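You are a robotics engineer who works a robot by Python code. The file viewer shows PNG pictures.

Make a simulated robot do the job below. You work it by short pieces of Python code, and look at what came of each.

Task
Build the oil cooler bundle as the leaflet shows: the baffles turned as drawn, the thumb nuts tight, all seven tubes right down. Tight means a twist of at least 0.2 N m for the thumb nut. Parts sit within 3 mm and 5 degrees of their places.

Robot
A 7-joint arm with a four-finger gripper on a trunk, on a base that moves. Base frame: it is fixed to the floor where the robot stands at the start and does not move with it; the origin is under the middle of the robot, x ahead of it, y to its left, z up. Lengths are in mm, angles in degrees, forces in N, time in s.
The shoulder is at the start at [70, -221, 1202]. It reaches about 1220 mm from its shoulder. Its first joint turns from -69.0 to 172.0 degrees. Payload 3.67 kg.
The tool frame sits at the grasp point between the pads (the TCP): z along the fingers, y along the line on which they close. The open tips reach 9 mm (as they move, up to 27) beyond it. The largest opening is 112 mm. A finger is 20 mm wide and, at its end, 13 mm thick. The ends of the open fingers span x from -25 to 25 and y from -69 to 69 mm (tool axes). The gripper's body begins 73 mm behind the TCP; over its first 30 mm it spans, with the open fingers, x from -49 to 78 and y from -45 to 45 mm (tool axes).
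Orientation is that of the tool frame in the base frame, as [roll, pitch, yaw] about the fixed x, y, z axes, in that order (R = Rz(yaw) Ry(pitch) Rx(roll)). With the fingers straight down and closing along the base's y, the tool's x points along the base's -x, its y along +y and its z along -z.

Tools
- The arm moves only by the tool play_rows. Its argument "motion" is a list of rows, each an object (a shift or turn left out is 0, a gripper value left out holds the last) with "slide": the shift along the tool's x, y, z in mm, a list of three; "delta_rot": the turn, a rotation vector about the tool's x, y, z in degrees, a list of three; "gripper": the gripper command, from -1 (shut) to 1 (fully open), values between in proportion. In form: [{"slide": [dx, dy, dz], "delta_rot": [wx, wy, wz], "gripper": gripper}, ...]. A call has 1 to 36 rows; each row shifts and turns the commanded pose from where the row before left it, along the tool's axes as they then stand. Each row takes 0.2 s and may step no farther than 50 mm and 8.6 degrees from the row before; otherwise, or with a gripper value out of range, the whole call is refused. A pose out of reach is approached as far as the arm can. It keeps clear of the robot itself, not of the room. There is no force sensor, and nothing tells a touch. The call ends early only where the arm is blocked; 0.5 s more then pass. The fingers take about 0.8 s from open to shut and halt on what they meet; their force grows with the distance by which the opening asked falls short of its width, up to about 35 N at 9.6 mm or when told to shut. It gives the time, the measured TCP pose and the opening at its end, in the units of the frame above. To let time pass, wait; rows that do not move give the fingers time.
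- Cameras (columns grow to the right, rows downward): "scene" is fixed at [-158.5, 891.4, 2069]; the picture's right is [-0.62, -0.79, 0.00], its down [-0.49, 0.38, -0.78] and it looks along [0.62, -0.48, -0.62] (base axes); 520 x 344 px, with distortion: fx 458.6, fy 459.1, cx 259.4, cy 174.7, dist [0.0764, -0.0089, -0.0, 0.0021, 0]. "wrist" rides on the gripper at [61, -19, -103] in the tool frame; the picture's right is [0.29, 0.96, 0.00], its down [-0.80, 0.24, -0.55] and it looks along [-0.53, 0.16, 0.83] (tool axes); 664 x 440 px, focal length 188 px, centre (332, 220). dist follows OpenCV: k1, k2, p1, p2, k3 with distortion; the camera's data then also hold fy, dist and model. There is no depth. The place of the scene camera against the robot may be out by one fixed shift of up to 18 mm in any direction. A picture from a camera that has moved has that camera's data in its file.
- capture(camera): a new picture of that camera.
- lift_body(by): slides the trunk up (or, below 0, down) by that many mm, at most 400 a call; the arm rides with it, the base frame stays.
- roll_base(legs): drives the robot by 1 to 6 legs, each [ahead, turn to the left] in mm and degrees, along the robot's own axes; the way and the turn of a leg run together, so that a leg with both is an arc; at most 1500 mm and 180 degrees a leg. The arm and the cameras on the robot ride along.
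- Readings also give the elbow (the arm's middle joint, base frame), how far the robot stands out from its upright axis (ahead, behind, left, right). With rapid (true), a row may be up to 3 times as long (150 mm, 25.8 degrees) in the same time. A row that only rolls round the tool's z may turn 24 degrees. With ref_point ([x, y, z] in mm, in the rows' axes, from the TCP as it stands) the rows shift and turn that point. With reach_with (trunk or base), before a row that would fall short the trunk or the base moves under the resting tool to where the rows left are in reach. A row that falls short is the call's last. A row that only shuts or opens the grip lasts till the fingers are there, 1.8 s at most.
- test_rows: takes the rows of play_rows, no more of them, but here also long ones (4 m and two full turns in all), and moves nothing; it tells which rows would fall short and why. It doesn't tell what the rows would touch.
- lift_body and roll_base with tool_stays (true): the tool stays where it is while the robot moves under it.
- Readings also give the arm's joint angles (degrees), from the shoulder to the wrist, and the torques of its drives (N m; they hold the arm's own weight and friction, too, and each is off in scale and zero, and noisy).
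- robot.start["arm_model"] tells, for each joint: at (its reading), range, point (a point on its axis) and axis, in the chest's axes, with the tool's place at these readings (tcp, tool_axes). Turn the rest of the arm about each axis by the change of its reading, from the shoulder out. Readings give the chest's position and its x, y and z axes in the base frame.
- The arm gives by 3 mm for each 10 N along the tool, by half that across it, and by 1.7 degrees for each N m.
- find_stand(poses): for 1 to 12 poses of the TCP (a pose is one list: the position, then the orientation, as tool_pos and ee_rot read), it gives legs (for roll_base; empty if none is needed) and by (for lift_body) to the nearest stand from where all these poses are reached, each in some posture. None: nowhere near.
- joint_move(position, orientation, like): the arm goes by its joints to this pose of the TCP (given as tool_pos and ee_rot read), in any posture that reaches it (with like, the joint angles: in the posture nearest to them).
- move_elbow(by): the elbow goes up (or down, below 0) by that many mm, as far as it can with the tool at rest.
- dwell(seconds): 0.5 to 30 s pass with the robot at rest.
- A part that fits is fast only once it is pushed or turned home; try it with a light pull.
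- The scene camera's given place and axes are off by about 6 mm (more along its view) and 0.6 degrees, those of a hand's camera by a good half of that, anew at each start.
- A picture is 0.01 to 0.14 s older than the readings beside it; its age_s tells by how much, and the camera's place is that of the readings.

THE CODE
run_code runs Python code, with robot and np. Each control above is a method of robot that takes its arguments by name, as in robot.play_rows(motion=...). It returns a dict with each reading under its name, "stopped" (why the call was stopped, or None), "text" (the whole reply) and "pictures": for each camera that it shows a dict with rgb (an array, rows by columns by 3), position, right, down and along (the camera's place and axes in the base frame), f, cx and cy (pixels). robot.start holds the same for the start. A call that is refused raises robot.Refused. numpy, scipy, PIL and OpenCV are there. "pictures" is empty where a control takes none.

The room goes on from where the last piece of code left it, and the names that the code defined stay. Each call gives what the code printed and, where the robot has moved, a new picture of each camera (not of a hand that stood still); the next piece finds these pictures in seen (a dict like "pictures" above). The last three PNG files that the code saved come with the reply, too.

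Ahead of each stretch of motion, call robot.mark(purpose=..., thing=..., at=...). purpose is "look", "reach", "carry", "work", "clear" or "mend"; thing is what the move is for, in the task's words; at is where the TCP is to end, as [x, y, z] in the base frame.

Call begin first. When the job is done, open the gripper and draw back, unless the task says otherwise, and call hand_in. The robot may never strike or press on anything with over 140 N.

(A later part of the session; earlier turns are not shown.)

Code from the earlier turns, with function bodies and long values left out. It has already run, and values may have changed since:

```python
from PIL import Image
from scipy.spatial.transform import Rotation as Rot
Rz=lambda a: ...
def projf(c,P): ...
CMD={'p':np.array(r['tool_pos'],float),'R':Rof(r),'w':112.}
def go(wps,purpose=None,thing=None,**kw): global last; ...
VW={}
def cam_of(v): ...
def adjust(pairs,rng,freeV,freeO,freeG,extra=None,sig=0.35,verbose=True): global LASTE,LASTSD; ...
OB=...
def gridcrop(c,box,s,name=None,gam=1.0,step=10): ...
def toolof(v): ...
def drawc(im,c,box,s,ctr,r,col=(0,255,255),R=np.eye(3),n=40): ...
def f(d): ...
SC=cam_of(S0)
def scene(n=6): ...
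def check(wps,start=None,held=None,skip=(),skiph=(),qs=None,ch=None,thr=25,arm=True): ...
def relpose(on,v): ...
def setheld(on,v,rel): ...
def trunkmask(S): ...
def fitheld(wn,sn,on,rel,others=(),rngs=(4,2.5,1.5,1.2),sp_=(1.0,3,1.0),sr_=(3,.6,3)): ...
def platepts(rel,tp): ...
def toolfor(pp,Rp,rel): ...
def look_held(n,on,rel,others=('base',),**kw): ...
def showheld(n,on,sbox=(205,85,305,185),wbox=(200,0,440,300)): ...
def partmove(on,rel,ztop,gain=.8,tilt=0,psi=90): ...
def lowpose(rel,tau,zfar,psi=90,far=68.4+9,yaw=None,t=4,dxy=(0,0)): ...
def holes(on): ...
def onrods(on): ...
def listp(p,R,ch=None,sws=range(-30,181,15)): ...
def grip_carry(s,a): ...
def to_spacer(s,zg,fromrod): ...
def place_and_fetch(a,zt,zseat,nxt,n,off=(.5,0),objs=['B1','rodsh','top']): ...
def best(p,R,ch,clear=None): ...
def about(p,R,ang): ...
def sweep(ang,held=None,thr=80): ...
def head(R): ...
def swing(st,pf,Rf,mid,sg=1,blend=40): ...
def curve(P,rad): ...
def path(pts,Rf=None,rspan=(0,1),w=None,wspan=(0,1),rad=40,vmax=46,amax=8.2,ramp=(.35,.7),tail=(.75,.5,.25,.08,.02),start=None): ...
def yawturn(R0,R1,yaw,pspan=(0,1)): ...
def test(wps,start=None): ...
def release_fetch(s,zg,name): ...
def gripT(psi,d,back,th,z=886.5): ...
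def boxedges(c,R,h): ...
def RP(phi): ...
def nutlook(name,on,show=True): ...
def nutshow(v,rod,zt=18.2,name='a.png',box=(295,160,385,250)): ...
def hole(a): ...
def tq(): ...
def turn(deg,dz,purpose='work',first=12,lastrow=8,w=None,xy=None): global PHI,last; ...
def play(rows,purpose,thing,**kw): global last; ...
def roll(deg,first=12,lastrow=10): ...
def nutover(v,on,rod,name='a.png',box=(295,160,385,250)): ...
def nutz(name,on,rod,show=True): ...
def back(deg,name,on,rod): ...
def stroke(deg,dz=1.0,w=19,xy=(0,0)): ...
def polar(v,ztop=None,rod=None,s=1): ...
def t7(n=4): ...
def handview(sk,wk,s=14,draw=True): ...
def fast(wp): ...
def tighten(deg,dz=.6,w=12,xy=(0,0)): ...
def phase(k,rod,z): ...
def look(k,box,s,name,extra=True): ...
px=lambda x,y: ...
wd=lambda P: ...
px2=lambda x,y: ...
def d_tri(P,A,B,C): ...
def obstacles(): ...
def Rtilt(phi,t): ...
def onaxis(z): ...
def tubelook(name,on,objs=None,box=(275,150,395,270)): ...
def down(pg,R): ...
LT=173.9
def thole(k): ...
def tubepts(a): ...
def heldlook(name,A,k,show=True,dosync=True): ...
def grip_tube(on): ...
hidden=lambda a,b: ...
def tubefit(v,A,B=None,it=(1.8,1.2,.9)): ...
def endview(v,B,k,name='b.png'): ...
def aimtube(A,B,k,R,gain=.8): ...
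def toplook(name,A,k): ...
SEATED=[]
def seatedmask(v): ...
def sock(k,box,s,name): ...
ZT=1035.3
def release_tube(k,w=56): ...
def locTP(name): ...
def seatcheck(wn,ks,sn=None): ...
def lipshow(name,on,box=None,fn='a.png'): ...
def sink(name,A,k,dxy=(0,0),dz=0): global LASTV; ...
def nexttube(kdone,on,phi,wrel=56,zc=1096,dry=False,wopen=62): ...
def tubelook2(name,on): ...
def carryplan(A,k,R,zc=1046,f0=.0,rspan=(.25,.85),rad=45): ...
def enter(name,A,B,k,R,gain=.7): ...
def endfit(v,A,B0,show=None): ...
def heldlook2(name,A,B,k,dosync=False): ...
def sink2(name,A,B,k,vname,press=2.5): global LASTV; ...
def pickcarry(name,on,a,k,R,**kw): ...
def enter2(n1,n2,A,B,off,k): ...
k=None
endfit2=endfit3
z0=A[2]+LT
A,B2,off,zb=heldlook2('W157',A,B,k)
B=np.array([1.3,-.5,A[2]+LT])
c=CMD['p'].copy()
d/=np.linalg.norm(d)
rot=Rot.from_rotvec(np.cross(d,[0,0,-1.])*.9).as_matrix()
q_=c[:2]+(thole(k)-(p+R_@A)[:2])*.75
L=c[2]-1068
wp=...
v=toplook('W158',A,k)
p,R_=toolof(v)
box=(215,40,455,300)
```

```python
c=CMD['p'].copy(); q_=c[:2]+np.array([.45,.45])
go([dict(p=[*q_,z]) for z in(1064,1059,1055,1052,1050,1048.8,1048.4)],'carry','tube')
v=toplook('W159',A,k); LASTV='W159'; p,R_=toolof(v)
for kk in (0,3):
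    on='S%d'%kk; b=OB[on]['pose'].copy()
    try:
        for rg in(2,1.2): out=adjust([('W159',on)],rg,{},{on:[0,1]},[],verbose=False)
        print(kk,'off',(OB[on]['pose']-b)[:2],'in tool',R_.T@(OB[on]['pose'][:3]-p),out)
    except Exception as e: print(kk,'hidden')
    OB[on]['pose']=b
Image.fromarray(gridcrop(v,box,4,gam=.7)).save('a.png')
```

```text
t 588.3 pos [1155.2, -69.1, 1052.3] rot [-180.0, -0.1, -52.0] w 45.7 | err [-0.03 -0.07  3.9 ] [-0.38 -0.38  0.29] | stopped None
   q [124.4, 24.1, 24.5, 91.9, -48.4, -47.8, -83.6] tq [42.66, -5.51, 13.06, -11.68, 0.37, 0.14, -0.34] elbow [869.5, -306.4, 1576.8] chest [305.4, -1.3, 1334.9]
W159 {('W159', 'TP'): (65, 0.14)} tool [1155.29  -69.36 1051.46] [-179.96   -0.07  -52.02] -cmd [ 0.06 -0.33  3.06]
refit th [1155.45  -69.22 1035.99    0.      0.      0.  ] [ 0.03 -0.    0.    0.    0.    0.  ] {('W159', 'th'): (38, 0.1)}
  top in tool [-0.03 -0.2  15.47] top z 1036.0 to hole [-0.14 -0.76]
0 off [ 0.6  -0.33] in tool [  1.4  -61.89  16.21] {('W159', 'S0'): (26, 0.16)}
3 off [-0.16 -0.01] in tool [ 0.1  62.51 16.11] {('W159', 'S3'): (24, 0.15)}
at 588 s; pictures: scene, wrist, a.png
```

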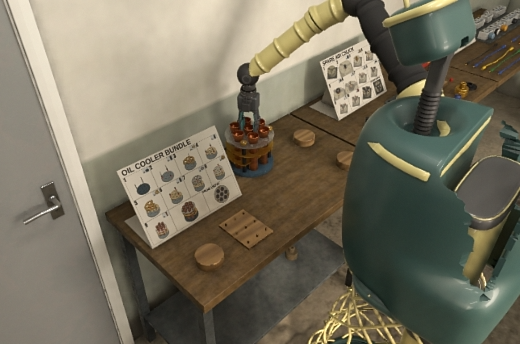

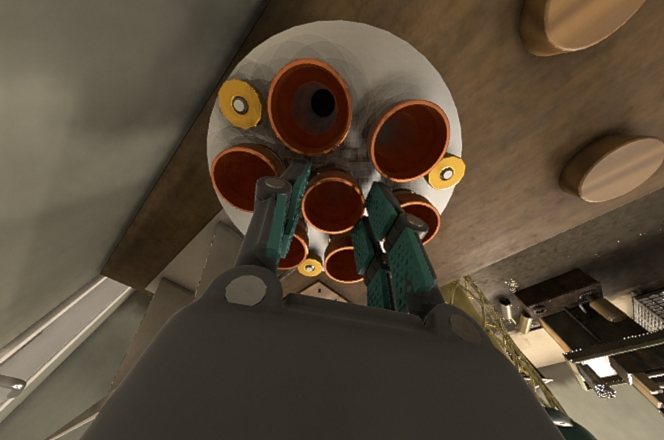

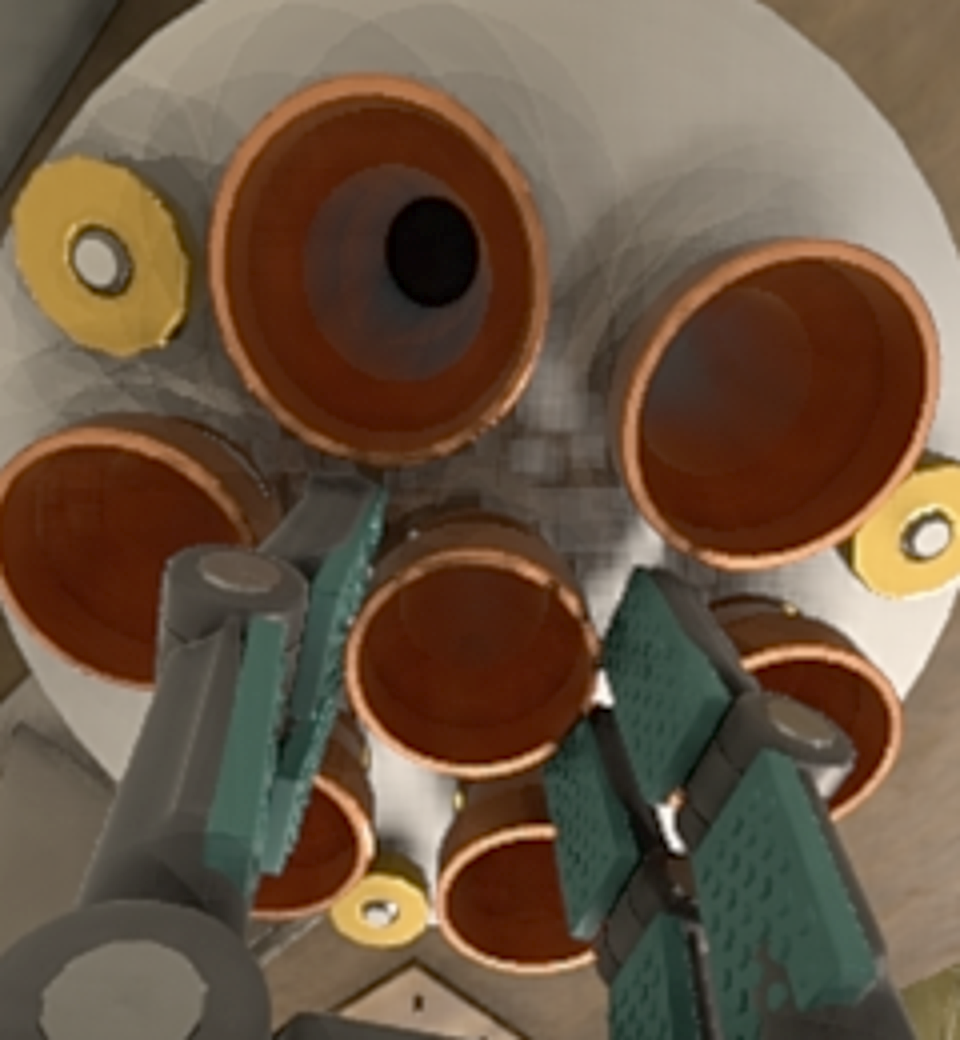

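```python
release_tube(None,w=50)
c=CMD['p'].copy()
wp=[dict(p=c+[0,0,z]) for z in(2,6,11,18)]; st=dict(p=c+[0,0,18],R=CMD['R'],w=50)
wp+=path([c+[0,0,70],np.array([1085,-50,1205.])],None,w=112,wspan=(.15,.8),rad=40,vmax=36,ramp=(.35,.65),start=st)
check(wp,thr=15); test(wp)
go(wp,'clear','tube')
```

```text
t 589.0 pos [1154.7, -68.9, 1052.1] rot [179.9, 0.4, -52.0] w 50.4 | err [-0.53  0.13  1.44] [-0.05  0.01  0.29] | stopped None
   q [124.3, 24.4, 24.7, 91.8, -48.1, -48.0, -84.0] tq [44.8, -4.86, 13.77, -14.05, 0.04, 0.11, -0.37] elbow [869.0, -310.0, 1577.2] chest [305.6, -1.4, 1334.7]
13 rows; near: {('hand', 'S0'): (0.6, 2), ('hand', 'S5'): (5.9, 0), ('hand', 'S4'): (6.1, 0), ('hand', 'S1'): (4.0, 2), ('hand', 'S2'): (4.2, 2), ('hand', 'S3'): (1.5, 0), ('hand', 'SNone'): (1.5, 0)}
  q min [124.19  24.42  24.75  91.64 -47.94 -55.68 -84.64   0.  ] max [139.63  25.76  26.35 101.73 -44.5  -48.09 -80.2    0.  ] end [139.63  25.76  26.35 101.73 -44.5  -55.68 -80.2    0.  ] elbow [ 791.11 -338.32 1675.73]
13 every row is in reach
t 591.9 pos [1083.5, -49.7, 1205.2] rot [-180.0, 0.2, -52.0] w 111.7 | err [-1.5  0.3  0.2] [-0.15 -0.19  0.29] | stopped None
   q [139.9, 25.8, 26.3, 102.1, -44.7, -55.6, -80.2] tq [39.15, -6.19, 14.61, -15.03, 0.11, -0.08, -0.28] elbow [790.6, -337.5, 1676.7] chest [305.7, -1.4, 1335.0]
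at 592 s; pictures: scene, wrist
```

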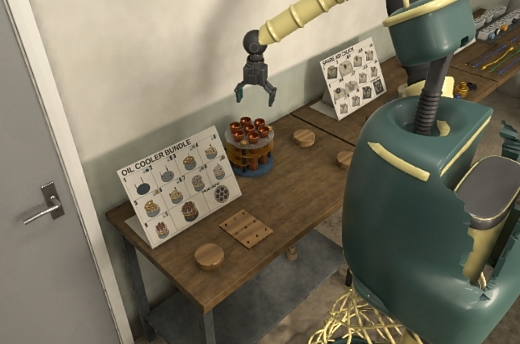

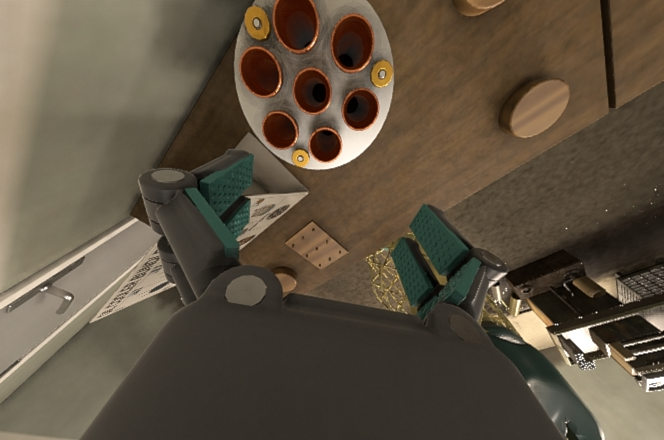

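```python
v=locTP('W160'); S=scene(12); VW['S160']=S; S['occl']=[]; trunkmask(S)
box=(222,108,282,182); im=gridcrop(S,box,14,gam=.7)
for kk in SEATED:
    on='S%s'%kk; b=np.r_[thole(kk),ZT,0,0,0.]; OB[on]['pose']=b.copy()
    try:
        for rg in(2,1.2,1.0): out=adjust([('W160',on),('S160',on)],rg,{},{on:[0,1,2]},[],verbose=False)
        print(kk,'xy off',(OB[on]['pose']-b)[:2],'top z',round(OB[on]['pose'][2],1),out)
    except Exception as e: print(kk,'fail',e)
    OB[on]['pose']=b; drawc(im,SC,box,14,b[:3],23.3,n=24)
Image.fromarray(im).save('a.png')
s0=robot.start['pictures']['scene']['rgb'] if 'pictures' in robot.start else None
Image.fromarray(np.vstack([np.array(Image.fromarray(x.astype(np.uint8)).crop((90,70,400,290)).resize((1085,770),Image.LANCZOS)) for x in(s0,S['rgb'])])).save('b.png')
```

```text
W160 {('W160', 'TP'): (99, 0.1)} [-1.76  0.32 -0.06]
0 xy off [-1.14 -1.69] top z 1041.3 {('W160', 'S0'): (44, 0.18), ('S160', 'S0'): (37, 0.39)}
5 xy off [-1.88 -0.27] top z 1041.3 {('W160', 'S5'): (33, 0.19), ('S160', 'S5'): (31, 0.18)}
4 xy off [-0.13  0.55] top z 1041.6 {('W160', 'S4'): (44, 0.25), ('S160', 'S4'): (35, 0.16)}
1 xy off [0.57 0.03] top z 1036.5 {('W160', 'S1'): (30, 0.12), ('S160', 'S1'): (33, 0.38)}
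2 xy off [-0.15 -0.07] top z 1037.4 {('W160', 'S2'): (32, 0.19), ('S160', 'S2'): (30, 0.31)}
3 xy off [0.37 0.32] top z 1040.6 {('W160', 'S3'): (28, 0.26), ('S160', 'S3'): (27, 0.25)}
None xy off [ 0.83 -0.17] top z 1037.0 {('W160', 'SNone'): (47, 0.09), ('S160', 'SNone'): (28, 0.5)}
at 592 s; pictures: a.png, b.png
```

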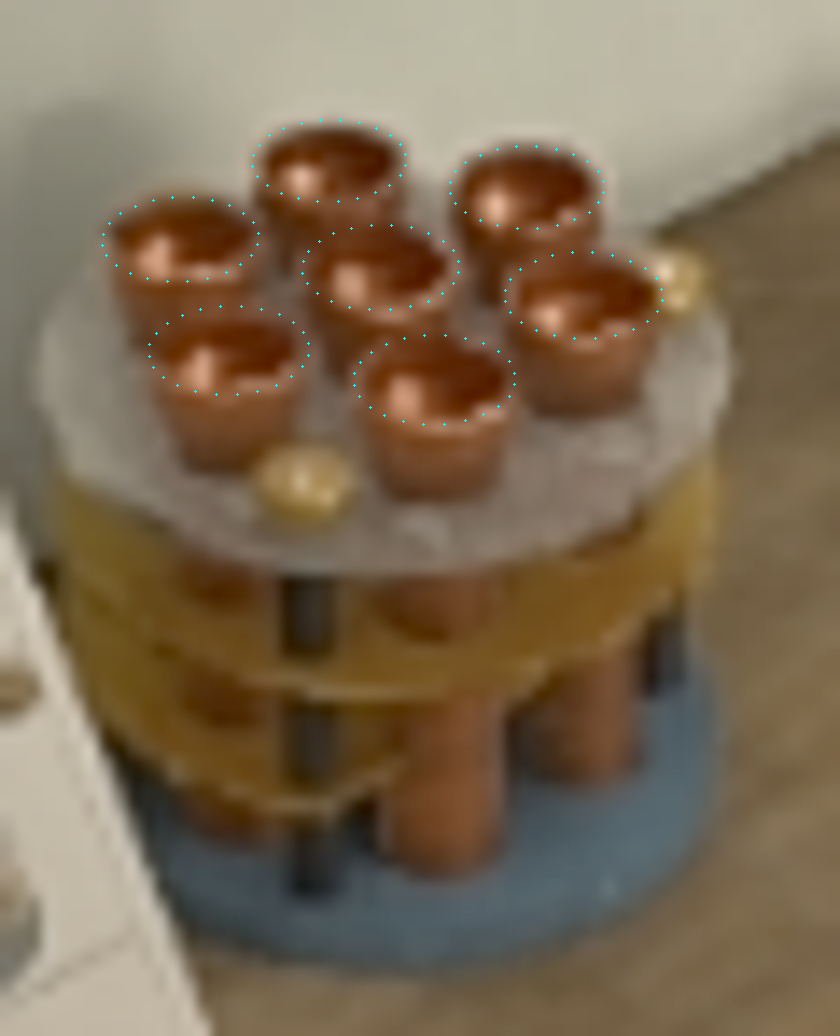

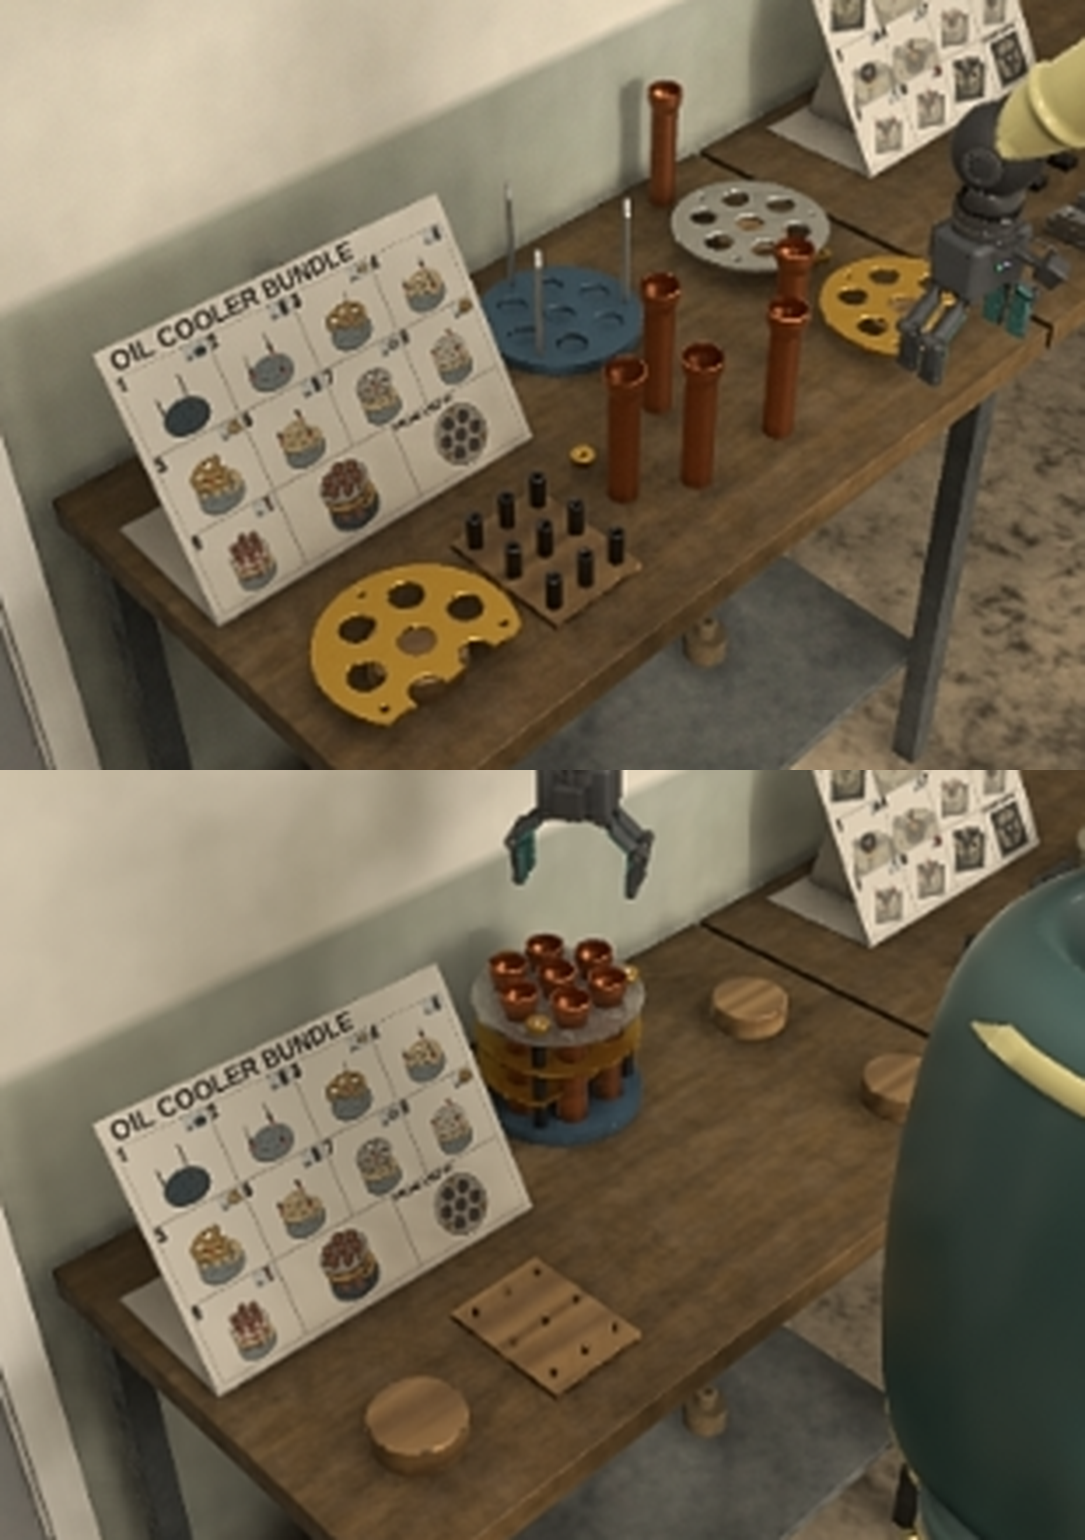

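```python
def hl(S,kk):
    uv=projf(SC,np.r_[thole(kk),ZT][None])[0]; I=S['rgb'].astype(float)[...,1]; x0,y0=int(round(uv[0]-2)),int(round(uv[1]+1.3))
    P=I[y0-2:y0+3,x0-2:x0+3]; j=np.unravel_index(P.argmax(),P.shape); y0+=j[0]-2; x0+=j[1]-2; P=I[y0-1:y0+2,x0-1:x0+2]; W=P-P.min(); yy,xx=np.mgrid[-1:2,-1:2]
    return np.array([x0+(W*xx).sum()/W.sum(),y0+(W*yy).sum()/W.sum()])-uv
print('px for +5 mm',projf(SC,np.array([[1155,-70,ZT+5]]))-projf(SC,np.array([[1155,-70,ZT]])))
for kk in SEATED: print(kk,hl(S,kk),[ (n_,hl(VW[n_],kk).round(2).tolist()) for n_,ks in(('S121',[0]),('S130',[0,5]),('S139',[4])) if kk in ks and n_ in VW])
for views in(['W160'],['W160','W159'],['W160','W149'],['W160','W152']):
    print(views)
    for kk in SEATED:
        on='S%s'%kk; b=np.r_[thole(kk),ZT,0,0,0.]; OB[on]['pose']=b.copy()
        if kk in(None,3) and views[-1] in('W149','W152'): continue
        try:
            for rg in(2,1.2,1.0): out=adjust([(n_,on) for n_ in views],rg,{},{on:[0,1,2]},[],verbose=False)
            print('  ',kk,(OB[on]['pose']-b)[:2],round(OB[on]['pose'][2],1),list(out.values()))
        except Exception as e: print('  ',kk,'hidden')
        OB[on]['pose']=b
box=(228,0,400,176); im=gridcrop(v,box,6,gam=.7)
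for kk in SEATED: drawc(im,cam_of(v),box,6,np.r_[thole(kk),1036],23.3)
Image.fromarray(im).save('a.png')
```

```text
px for +5 mm [[-0.02 -1.03]]
0 [-1.65  1.54] [('S121', [-1.62, 1.54]), ('S130', [-1.58, 1.55])]
5 [-1.96  1.43] [('S130', [-1.94, 1.42])]
4 [-2.2   1.41] [('S139', [-2.19, 1.43])]
1 [-2.    1.63] []
2 [-2.24  1.5 ] []
3 [-2.25  1.58] []
None [-2.05  1.38] []
['W160']
   0 [-0.73 -1.49] 1039.8 [(43, 0.17)]
   5 [-1.91 -0.28] 1041.5 [(33, 0.19)]
   4 [ 0.58 -0.27] 1036.9 [(46, 0.11)]
   1 [-0.14 -2.24] 1048.2 [(45, 0.23)]
   2 [ 0.8  -1.45] 1048.5 [(44, 0.2)]
   3 [0.77 1.41] 1048.9 [(38, 0.18)]
   None [ 0.77 -0.2 ] 1037.8 [(47, 0.11)]
['W160', 'W159']
   0 [ 0.32 -0.96] 1036.7 [(43, 0.21), (28, 0.23)]
   5 [-0.29  0.02] 1035.5 [(29, 0.25), (42, 0.12)]
   4 [ 0.73 -0.49] 1035.6 [(44, 0.1), (48, 0.07)]
   1 [0.67 0.18] 1035.9 [(30, 0.13), (22, 0.16)]
   2 [-0.07  0.15] 1036.0 [(27, 0.09), (30, 0.07)]
   3 [0.4  0.14] 1036.0 [(21, 0.1), (24, 0.13)]
   None [ 0.85 -0.12] 1037.4 [(47, 0.1), (37, 0.21)]
['W160', 'W149']
   0 [-0.03 -1.23] 1037.8 [(43, 0.23), (41, 0.32)]
   5 [-0.53 -0.21] 1037.1 [(29, 0.15), (47, 0.12)]
   4 [ 0.65 -0.29] 1037.0 [(46, 0.11), (31, 0.32)]
   1 [ 0.74 -0.03] 1036.5 [(30, 0.15), (30, 0.25)]
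   2 [ 0.49 -1.33] 1045.9 [(39, 0.16), (6, 0.78)]
['W160', 'W152']
   0 [ 0.38 -0.68] 1036.2 [(42, 0.25), (47, 0.15)]
   5 [-0.26  0.32] 1035.4 [(26, 0.19), (48, 0.15)]
   4 [ 0.47 -0.32] 1035.8 [(45, 0.3), (41, 0.12)]
   1 [ 0.74 -0.03] 1036.7 [(30, 0.14), (43, 0.15)]
   2 [-0.11  0.02] 1036.5 [(28, 0.11), (20, 0.05)]
at 592 s; pictures: a.png
```

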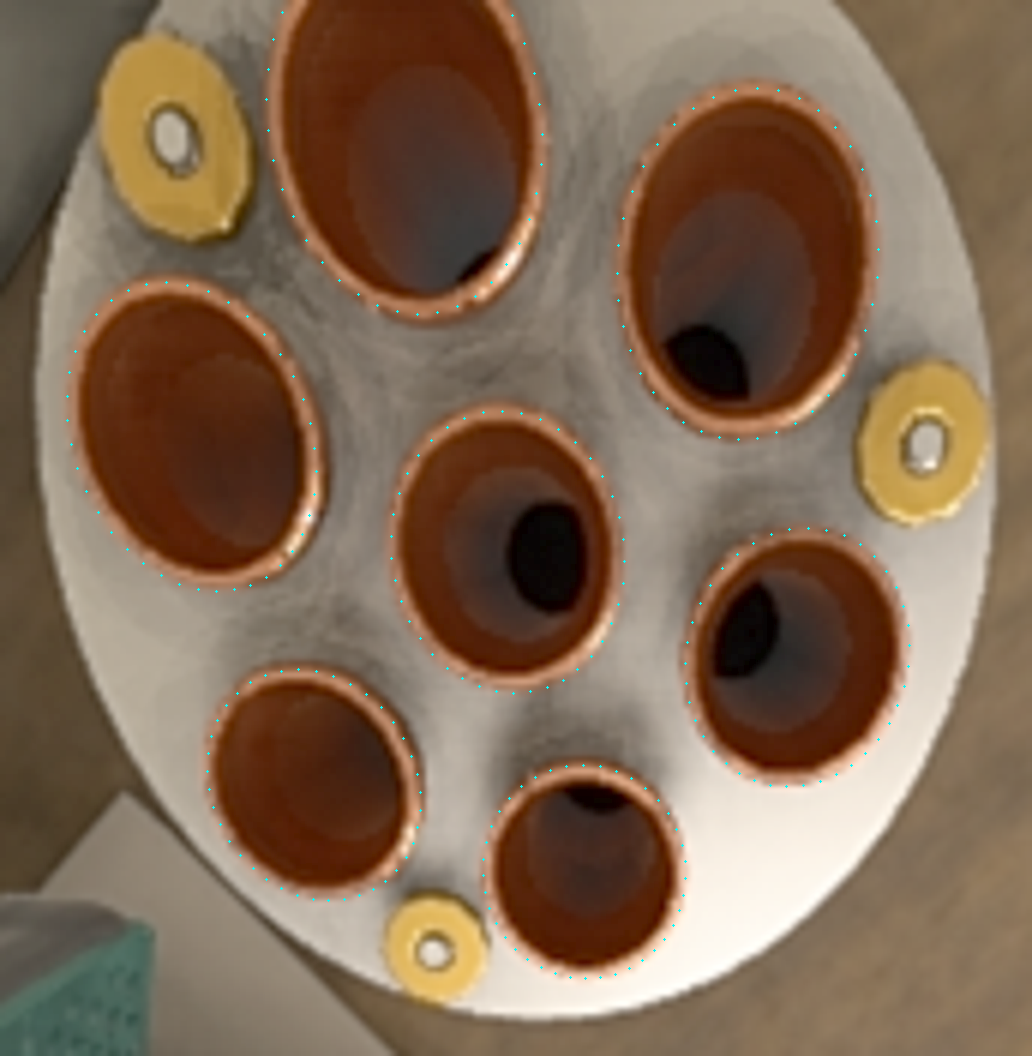

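Request:
hand_in()

```text
Handed in.
```

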